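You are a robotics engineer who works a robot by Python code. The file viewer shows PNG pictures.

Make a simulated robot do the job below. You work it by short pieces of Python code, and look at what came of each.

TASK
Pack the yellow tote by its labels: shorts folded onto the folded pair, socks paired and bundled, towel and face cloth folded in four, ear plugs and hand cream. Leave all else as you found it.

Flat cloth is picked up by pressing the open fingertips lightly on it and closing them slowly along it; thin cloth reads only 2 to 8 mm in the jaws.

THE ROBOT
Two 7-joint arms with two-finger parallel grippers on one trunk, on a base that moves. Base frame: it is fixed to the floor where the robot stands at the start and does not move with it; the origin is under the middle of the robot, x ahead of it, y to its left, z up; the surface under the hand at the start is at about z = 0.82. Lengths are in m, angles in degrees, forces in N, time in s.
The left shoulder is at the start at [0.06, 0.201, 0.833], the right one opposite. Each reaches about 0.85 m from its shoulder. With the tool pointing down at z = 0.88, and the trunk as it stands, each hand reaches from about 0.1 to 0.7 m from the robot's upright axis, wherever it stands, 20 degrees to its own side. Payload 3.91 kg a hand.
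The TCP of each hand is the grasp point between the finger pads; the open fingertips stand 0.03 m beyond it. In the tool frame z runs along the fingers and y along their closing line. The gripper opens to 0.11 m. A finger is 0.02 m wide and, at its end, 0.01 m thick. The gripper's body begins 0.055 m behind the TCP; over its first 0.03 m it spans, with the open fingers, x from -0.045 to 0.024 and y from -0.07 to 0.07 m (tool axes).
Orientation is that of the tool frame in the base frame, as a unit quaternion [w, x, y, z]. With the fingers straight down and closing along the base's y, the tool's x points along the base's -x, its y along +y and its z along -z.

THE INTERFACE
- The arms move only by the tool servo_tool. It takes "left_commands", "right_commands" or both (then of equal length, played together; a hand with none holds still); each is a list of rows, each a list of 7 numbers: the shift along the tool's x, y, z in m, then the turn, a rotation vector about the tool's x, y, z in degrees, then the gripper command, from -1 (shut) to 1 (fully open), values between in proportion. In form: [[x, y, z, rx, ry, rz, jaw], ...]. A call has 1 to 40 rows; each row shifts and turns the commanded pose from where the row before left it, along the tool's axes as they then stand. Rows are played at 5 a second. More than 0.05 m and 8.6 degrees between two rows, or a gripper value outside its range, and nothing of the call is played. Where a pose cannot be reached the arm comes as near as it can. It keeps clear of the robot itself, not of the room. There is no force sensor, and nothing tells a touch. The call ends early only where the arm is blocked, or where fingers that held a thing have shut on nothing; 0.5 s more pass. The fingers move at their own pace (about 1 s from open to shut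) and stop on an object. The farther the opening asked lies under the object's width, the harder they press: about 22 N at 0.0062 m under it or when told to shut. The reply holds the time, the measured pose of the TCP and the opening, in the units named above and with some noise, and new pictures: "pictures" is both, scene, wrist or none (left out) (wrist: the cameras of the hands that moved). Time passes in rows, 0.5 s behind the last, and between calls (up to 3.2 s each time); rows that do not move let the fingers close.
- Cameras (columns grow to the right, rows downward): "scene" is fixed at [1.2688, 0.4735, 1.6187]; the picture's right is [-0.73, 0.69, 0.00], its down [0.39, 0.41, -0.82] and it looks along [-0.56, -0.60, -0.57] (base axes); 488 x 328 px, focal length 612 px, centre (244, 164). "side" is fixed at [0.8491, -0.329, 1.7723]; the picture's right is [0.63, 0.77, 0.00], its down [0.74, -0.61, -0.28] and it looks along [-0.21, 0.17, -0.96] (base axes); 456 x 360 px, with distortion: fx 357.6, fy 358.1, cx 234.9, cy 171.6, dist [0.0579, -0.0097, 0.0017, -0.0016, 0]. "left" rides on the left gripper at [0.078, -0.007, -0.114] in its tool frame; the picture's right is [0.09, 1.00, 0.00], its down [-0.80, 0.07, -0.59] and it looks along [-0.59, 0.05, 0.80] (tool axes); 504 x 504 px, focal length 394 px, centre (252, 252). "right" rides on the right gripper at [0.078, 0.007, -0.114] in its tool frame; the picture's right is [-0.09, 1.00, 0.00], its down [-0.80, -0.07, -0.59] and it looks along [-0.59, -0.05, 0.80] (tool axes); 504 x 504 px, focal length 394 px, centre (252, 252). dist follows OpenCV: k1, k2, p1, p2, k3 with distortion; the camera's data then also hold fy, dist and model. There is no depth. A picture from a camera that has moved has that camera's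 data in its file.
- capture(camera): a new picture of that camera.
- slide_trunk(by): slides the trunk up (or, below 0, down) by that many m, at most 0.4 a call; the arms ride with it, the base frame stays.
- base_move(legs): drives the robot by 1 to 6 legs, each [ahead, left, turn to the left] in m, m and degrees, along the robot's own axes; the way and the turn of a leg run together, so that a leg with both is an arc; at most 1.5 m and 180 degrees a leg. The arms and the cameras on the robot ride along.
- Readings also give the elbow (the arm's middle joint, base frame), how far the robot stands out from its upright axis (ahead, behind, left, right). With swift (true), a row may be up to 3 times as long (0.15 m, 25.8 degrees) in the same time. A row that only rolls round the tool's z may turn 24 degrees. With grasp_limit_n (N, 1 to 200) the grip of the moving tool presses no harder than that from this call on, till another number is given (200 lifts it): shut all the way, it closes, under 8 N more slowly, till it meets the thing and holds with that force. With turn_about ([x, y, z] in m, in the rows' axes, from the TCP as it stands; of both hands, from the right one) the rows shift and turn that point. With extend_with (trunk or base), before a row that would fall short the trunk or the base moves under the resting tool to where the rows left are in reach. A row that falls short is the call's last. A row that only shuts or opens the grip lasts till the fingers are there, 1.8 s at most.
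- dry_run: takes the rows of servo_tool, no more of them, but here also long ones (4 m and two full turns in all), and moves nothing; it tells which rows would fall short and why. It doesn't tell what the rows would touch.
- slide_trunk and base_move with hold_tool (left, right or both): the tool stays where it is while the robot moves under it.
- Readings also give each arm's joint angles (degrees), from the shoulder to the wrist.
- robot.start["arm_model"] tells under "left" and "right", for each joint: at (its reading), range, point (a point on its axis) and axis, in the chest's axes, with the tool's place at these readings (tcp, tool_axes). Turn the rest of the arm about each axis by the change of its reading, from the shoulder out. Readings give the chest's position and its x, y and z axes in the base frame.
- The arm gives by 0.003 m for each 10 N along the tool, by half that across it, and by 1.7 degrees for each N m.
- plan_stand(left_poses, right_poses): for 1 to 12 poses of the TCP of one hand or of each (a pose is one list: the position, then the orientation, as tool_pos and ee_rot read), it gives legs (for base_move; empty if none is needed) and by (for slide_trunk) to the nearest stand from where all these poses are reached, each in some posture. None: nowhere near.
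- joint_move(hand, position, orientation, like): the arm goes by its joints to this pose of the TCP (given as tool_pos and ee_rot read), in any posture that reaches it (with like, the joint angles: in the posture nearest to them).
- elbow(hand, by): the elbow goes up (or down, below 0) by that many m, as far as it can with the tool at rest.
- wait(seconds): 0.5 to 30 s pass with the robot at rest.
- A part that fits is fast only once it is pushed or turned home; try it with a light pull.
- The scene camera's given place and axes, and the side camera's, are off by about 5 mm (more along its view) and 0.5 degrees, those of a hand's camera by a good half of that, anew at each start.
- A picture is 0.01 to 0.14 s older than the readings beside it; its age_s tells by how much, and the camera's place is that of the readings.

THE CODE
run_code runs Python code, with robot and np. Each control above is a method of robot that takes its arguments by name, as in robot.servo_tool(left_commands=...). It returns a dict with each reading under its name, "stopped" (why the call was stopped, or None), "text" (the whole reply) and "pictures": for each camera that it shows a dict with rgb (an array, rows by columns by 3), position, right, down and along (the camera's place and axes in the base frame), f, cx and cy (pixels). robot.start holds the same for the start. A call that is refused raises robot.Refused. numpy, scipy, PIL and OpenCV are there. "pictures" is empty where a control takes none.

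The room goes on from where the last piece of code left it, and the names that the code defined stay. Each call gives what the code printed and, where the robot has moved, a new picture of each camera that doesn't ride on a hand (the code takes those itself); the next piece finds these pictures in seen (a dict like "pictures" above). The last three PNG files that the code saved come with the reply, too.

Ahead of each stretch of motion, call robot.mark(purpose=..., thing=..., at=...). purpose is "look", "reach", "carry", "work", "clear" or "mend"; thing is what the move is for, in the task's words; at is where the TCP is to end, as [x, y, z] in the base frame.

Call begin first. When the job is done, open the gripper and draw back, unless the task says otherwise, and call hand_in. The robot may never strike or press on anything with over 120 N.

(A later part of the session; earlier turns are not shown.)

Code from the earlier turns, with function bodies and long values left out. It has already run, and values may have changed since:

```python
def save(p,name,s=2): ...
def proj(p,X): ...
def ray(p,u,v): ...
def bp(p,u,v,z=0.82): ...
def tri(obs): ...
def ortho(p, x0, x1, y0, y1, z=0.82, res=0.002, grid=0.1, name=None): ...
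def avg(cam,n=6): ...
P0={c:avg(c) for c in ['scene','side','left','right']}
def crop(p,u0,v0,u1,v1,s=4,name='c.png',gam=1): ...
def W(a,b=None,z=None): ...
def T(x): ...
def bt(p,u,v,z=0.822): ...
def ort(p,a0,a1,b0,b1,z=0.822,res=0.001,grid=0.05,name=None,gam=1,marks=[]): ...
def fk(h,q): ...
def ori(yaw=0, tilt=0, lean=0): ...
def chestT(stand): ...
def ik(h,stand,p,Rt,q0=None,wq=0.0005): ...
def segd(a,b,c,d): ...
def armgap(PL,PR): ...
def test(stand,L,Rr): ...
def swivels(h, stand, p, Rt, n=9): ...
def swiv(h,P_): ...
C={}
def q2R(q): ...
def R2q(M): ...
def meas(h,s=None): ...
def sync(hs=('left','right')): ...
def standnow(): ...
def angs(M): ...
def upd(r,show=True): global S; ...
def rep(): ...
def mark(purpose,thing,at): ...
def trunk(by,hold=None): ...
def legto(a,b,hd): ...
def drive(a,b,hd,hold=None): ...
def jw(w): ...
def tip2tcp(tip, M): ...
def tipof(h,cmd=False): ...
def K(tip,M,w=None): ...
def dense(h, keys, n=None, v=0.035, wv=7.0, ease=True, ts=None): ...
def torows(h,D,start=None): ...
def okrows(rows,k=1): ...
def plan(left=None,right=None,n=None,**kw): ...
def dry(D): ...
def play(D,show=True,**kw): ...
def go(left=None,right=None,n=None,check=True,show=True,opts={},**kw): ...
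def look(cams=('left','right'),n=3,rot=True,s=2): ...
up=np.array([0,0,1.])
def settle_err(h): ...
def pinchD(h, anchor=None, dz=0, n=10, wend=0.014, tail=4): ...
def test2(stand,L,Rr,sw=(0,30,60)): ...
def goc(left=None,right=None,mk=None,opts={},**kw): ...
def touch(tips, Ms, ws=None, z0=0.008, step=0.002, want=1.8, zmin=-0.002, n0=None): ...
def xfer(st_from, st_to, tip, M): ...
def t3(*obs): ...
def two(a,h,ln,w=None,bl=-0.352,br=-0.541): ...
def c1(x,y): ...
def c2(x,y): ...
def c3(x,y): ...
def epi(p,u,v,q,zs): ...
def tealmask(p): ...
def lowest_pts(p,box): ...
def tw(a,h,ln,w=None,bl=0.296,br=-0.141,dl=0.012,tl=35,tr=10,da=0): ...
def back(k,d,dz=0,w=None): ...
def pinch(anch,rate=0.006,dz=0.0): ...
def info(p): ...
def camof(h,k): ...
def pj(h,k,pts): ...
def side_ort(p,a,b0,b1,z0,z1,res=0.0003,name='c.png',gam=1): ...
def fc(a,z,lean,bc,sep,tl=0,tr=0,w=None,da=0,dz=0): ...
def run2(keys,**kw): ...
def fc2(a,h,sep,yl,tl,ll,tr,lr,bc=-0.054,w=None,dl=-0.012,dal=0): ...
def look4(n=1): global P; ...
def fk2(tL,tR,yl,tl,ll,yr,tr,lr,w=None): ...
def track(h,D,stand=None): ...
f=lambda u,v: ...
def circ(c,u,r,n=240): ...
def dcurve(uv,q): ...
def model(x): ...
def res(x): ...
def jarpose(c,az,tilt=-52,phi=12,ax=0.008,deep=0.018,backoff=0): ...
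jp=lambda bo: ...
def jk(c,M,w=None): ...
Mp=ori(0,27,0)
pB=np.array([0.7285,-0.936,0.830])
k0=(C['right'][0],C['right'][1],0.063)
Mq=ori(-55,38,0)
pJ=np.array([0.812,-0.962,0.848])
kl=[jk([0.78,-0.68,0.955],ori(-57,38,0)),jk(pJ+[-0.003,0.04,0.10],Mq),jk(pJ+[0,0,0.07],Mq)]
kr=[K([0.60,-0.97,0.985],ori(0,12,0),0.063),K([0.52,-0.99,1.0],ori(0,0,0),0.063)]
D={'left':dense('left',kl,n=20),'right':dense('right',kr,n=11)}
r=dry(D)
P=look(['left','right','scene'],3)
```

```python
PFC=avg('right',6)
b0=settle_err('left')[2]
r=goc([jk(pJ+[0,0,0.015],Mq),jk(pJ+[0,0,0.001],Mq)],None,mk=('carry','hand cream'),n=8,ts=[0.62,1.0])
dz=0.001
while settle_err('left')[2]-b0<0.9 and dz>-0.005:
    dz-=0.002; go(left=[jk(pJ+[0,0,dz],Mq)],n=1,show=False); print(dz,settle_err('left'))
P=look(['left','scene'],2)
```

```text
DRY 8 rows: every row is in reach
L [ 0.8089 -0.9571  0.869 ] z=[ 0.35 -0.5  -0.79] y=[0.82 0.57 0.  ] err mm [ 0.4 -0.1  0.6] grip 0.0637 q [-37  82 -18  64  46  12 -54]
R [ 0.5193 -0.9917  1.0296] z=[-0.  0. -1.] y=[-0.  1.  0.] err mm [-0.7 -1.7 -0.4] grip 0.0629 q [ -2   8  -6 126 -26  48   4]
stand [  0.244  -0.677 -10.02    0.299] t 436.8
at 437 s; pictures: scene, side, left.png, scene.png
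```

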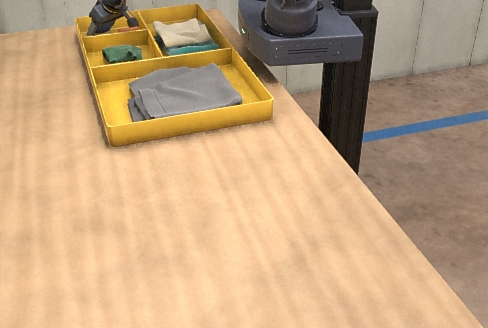

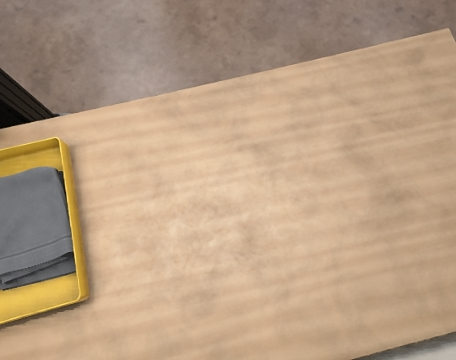

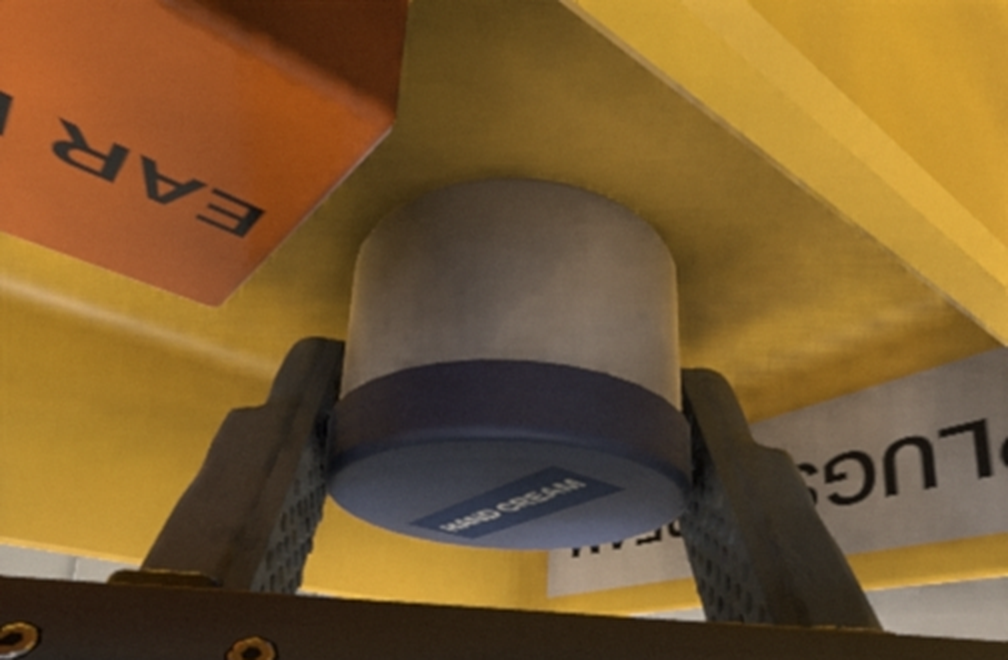

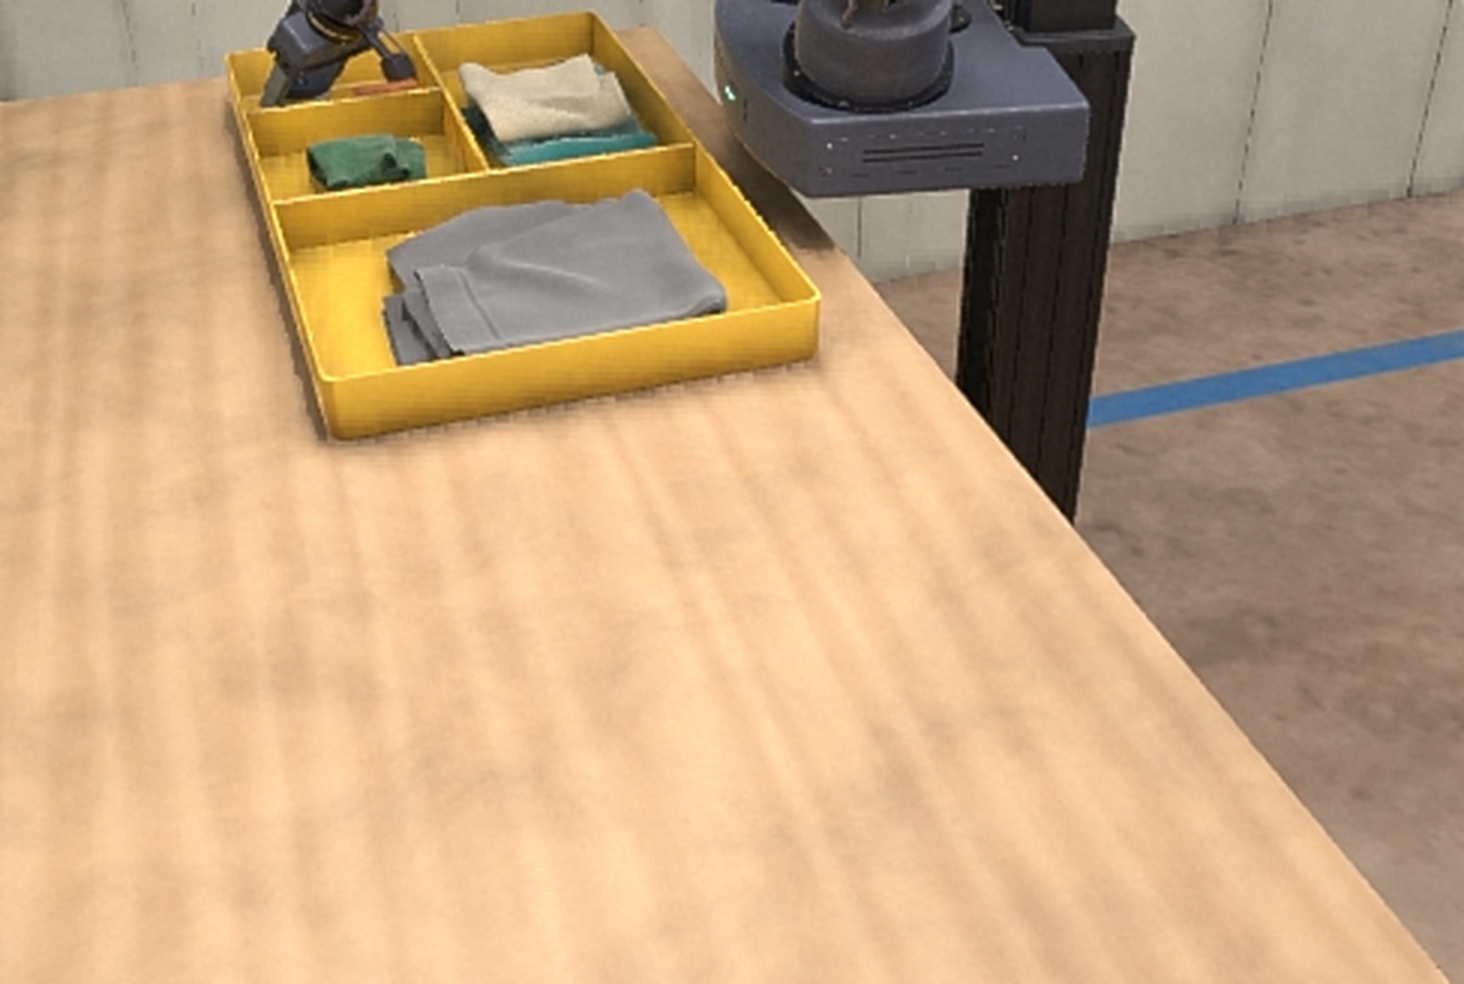

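```python
k0=(C['left'][0]-up*0.0005,C['left'][1],0.078)
kend=K([0.70,-0.68,1.06],ori(-60,14,0),0.10)
mark('clear','hand cream',kend[0])
go(left=[k0],n=3,show=False)
r=goc([back(k0,0.015,0.025,0.078),back(k0,0.04,0.07,0.08),kend],None,n=14)
P=look(['left','right','scene'],4)
```

```text
DRY 14 rows: every row is in reach
L [ 0.6963 -0.6743  1.0909] z=[ 0.12 -0.21 -0.97] y=[0.87 0.5  0.  ] err mm [-0.1 -0.6 -0.6] grip 0.0980 q [-60  33 -54 105  20  49 -51]
R [ 0.5199 -0.9912  1.0297] z=[-0. -0. -1.] y=[-0.  1. -0.] err mm [-0.1 -1.2 -0.3] grip 0.0629 q [ -1   8  -6 126 -26  47   4]
stand [  0.244  -0.677 -10.02    0.3  ] t 441.5
at 441 s; pictures: scene, side, left.png, right.png, scene.png
```

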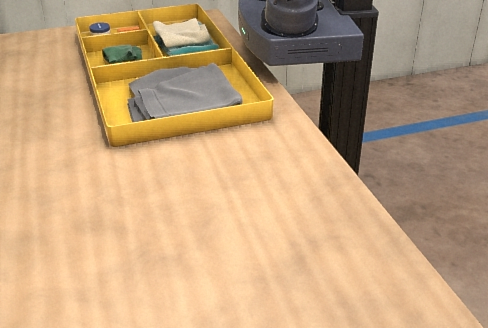

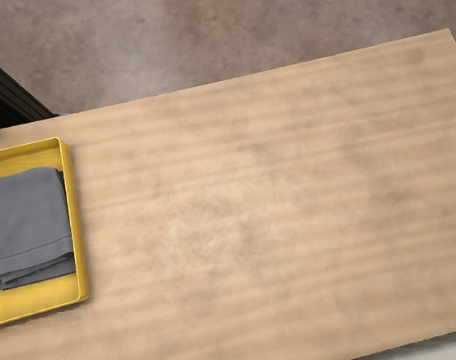

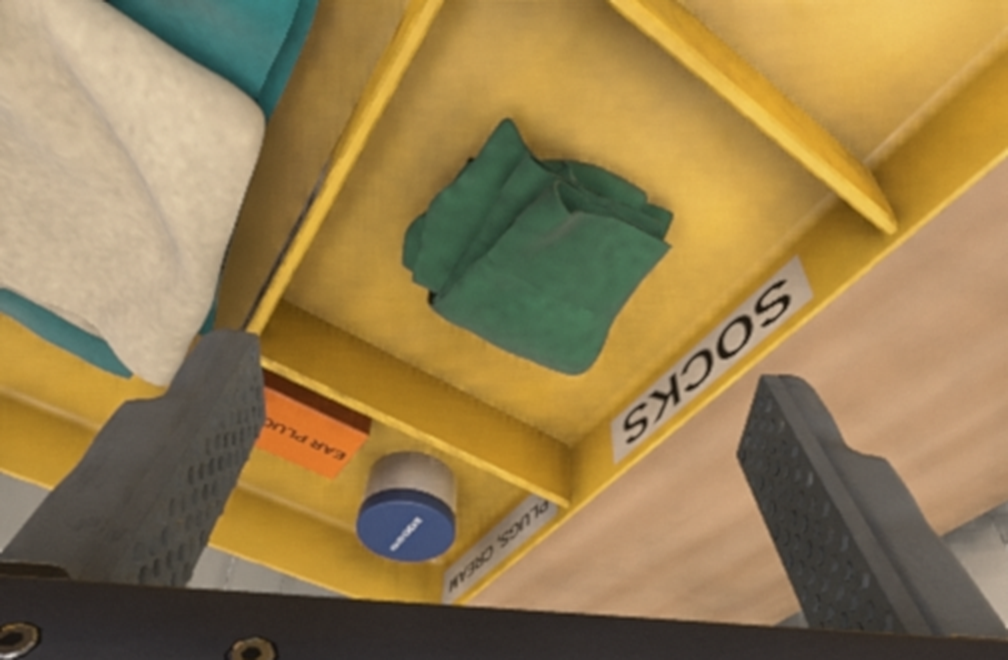

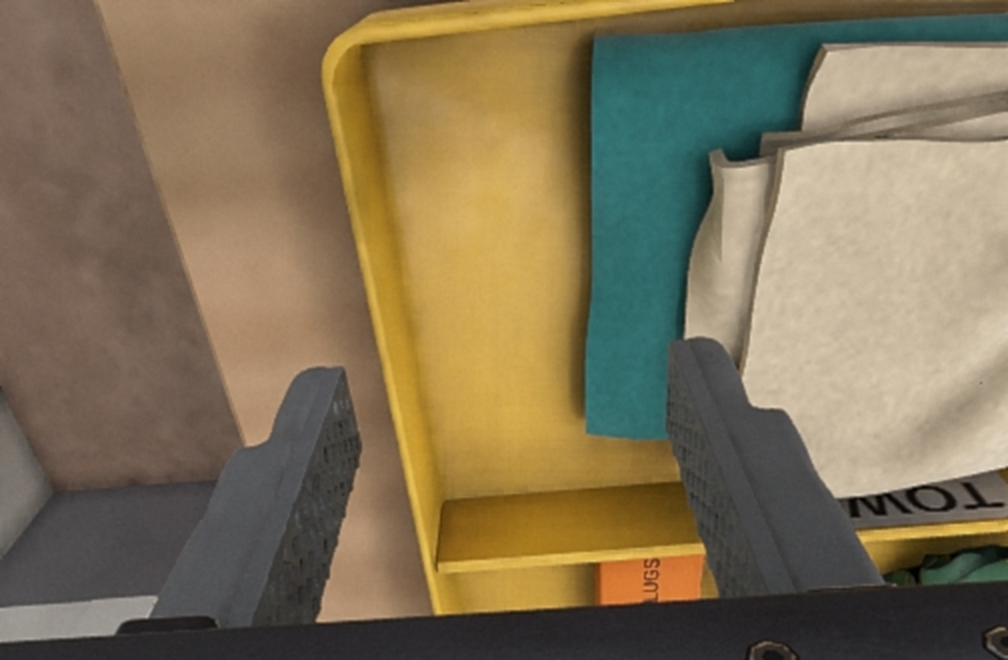

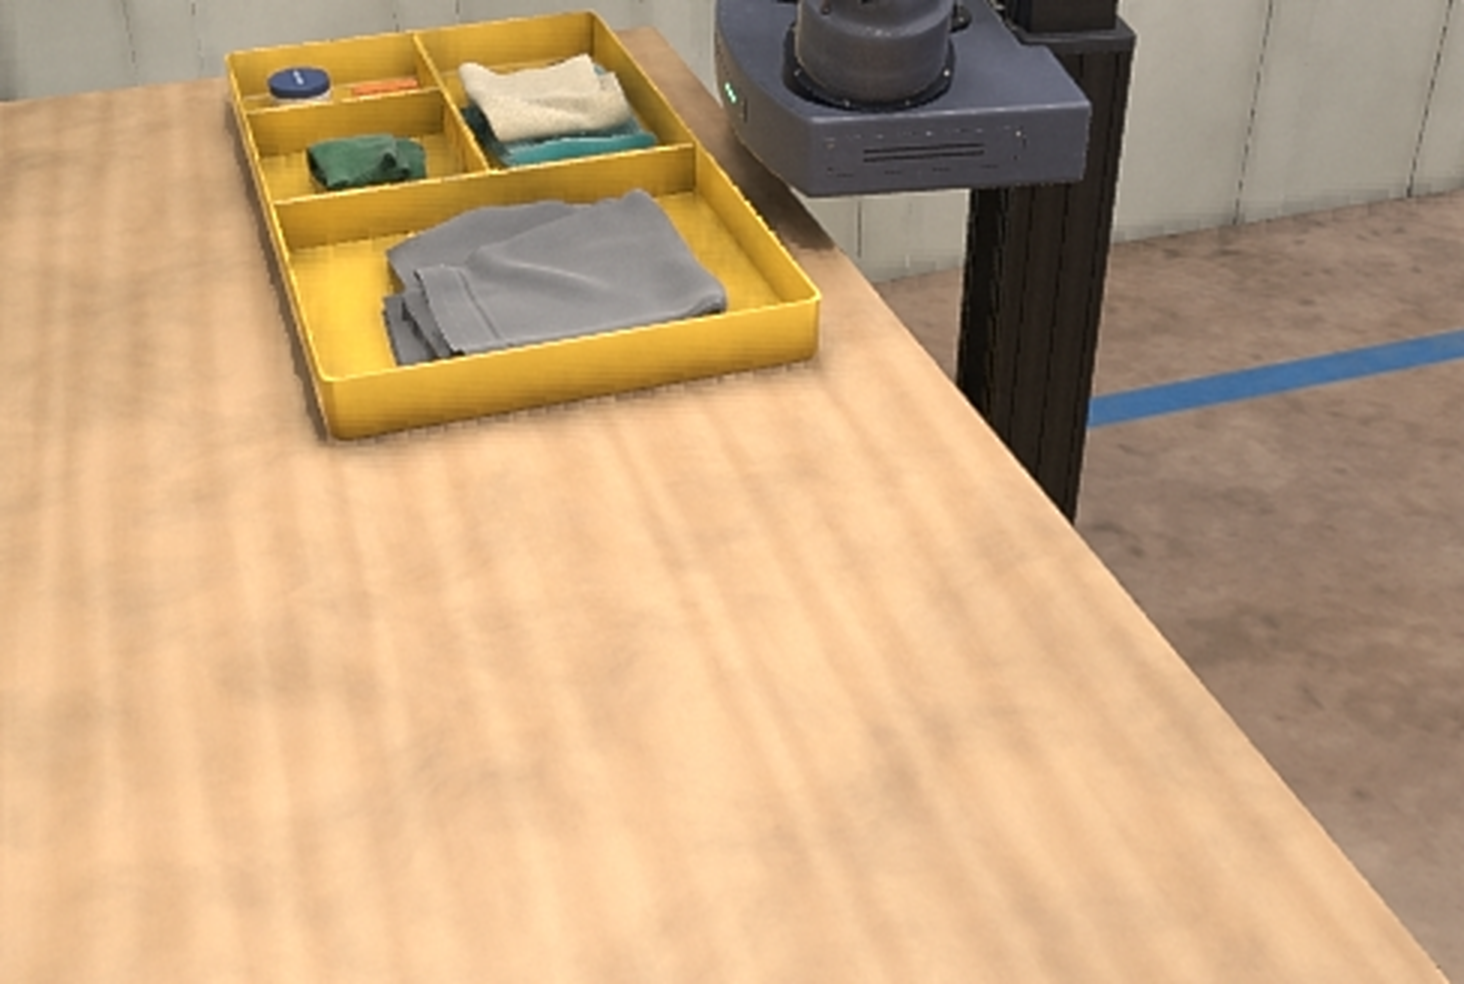

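```python
PR6=avg('right',8); PL6=avg('left',8)
crop(PR6,320,0,504,150,6,'c1.png',1.2)
ort(PR6,0.44,0.70,-1.0,-0.74,z=0.858,res=0.0003,grid=0.02,name='top.png',gam=1.2)
for nm,(u,v,z) in dict(top=(390,75,0.866),second=(381,67,0.86),third=(355,76,0.856),bottom=(412,22.5,0.852)).items(): print(nm,bt(PR6,u,v,z))
s0=P0['scene']['rgb'].astype(float); s1=avg('scene',6)['rgb'].astype(float)
save(np.concatenate([s0[:160,20:290],s1[:160,20:290]],0).astype(np.uint8),'c2.png',3.5)
```

```text
top [ 0.5096 -0.8986  0.866 ]
second [ 0.5055 -0.9033  0.86  ]
third [ 0.5106 -0.9192  0.856 ]
bottom [ 0.4823 -0.884   0.852 ]
at 441 s; pictures: c1.png, top.png, c2.png
```

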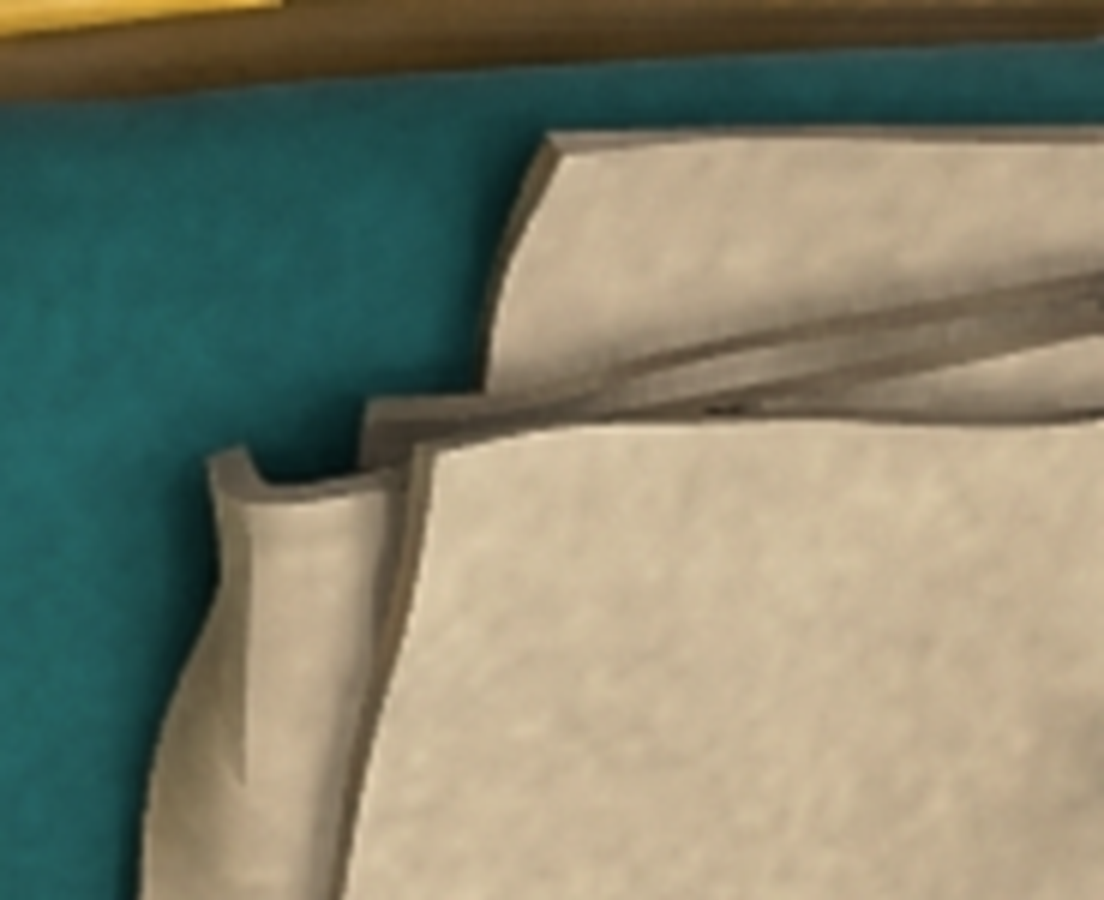

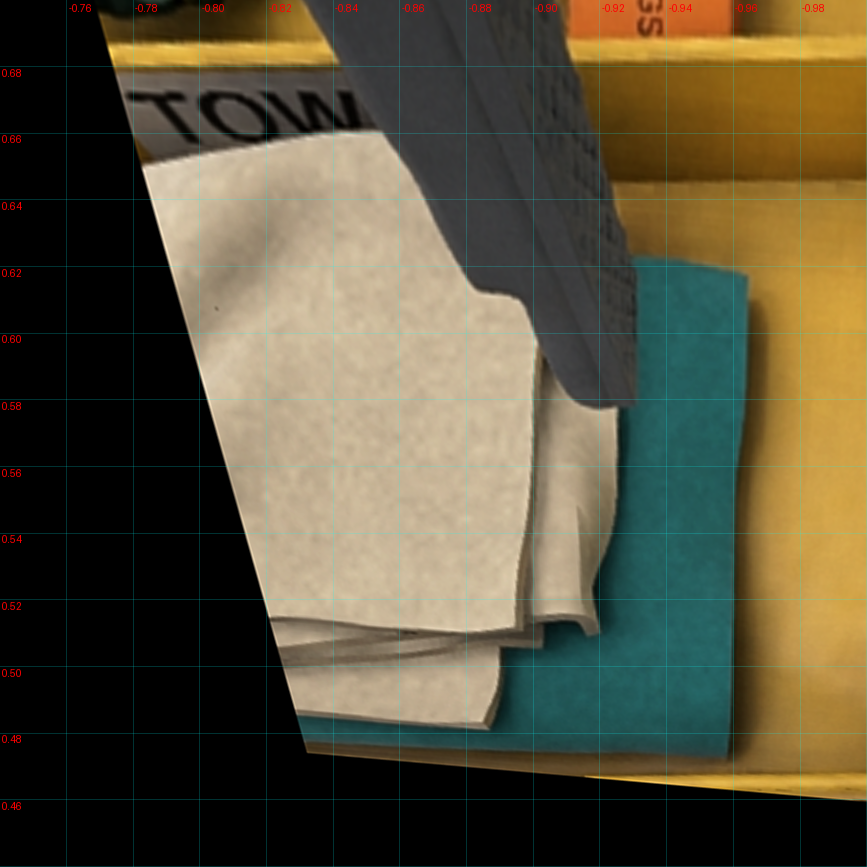

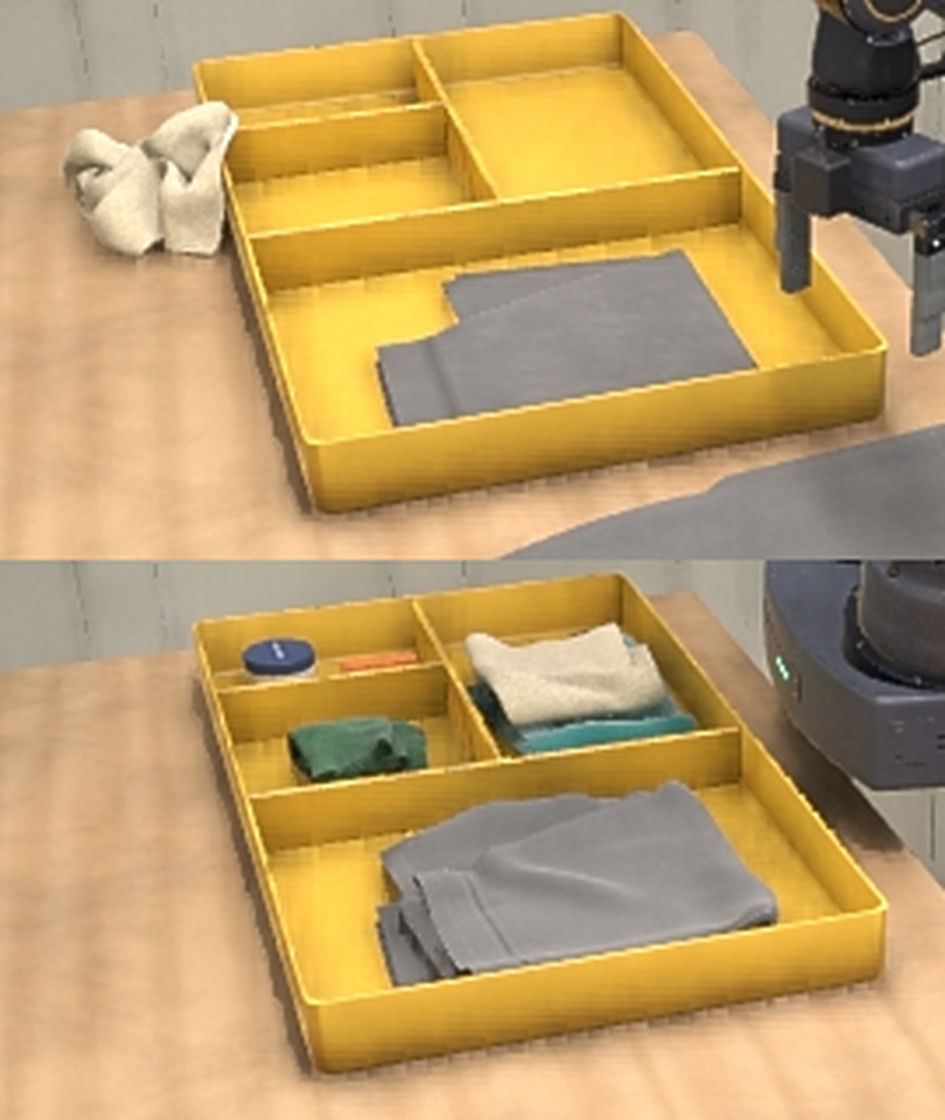

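Request:
hand_in()

```text
Handed in.
```

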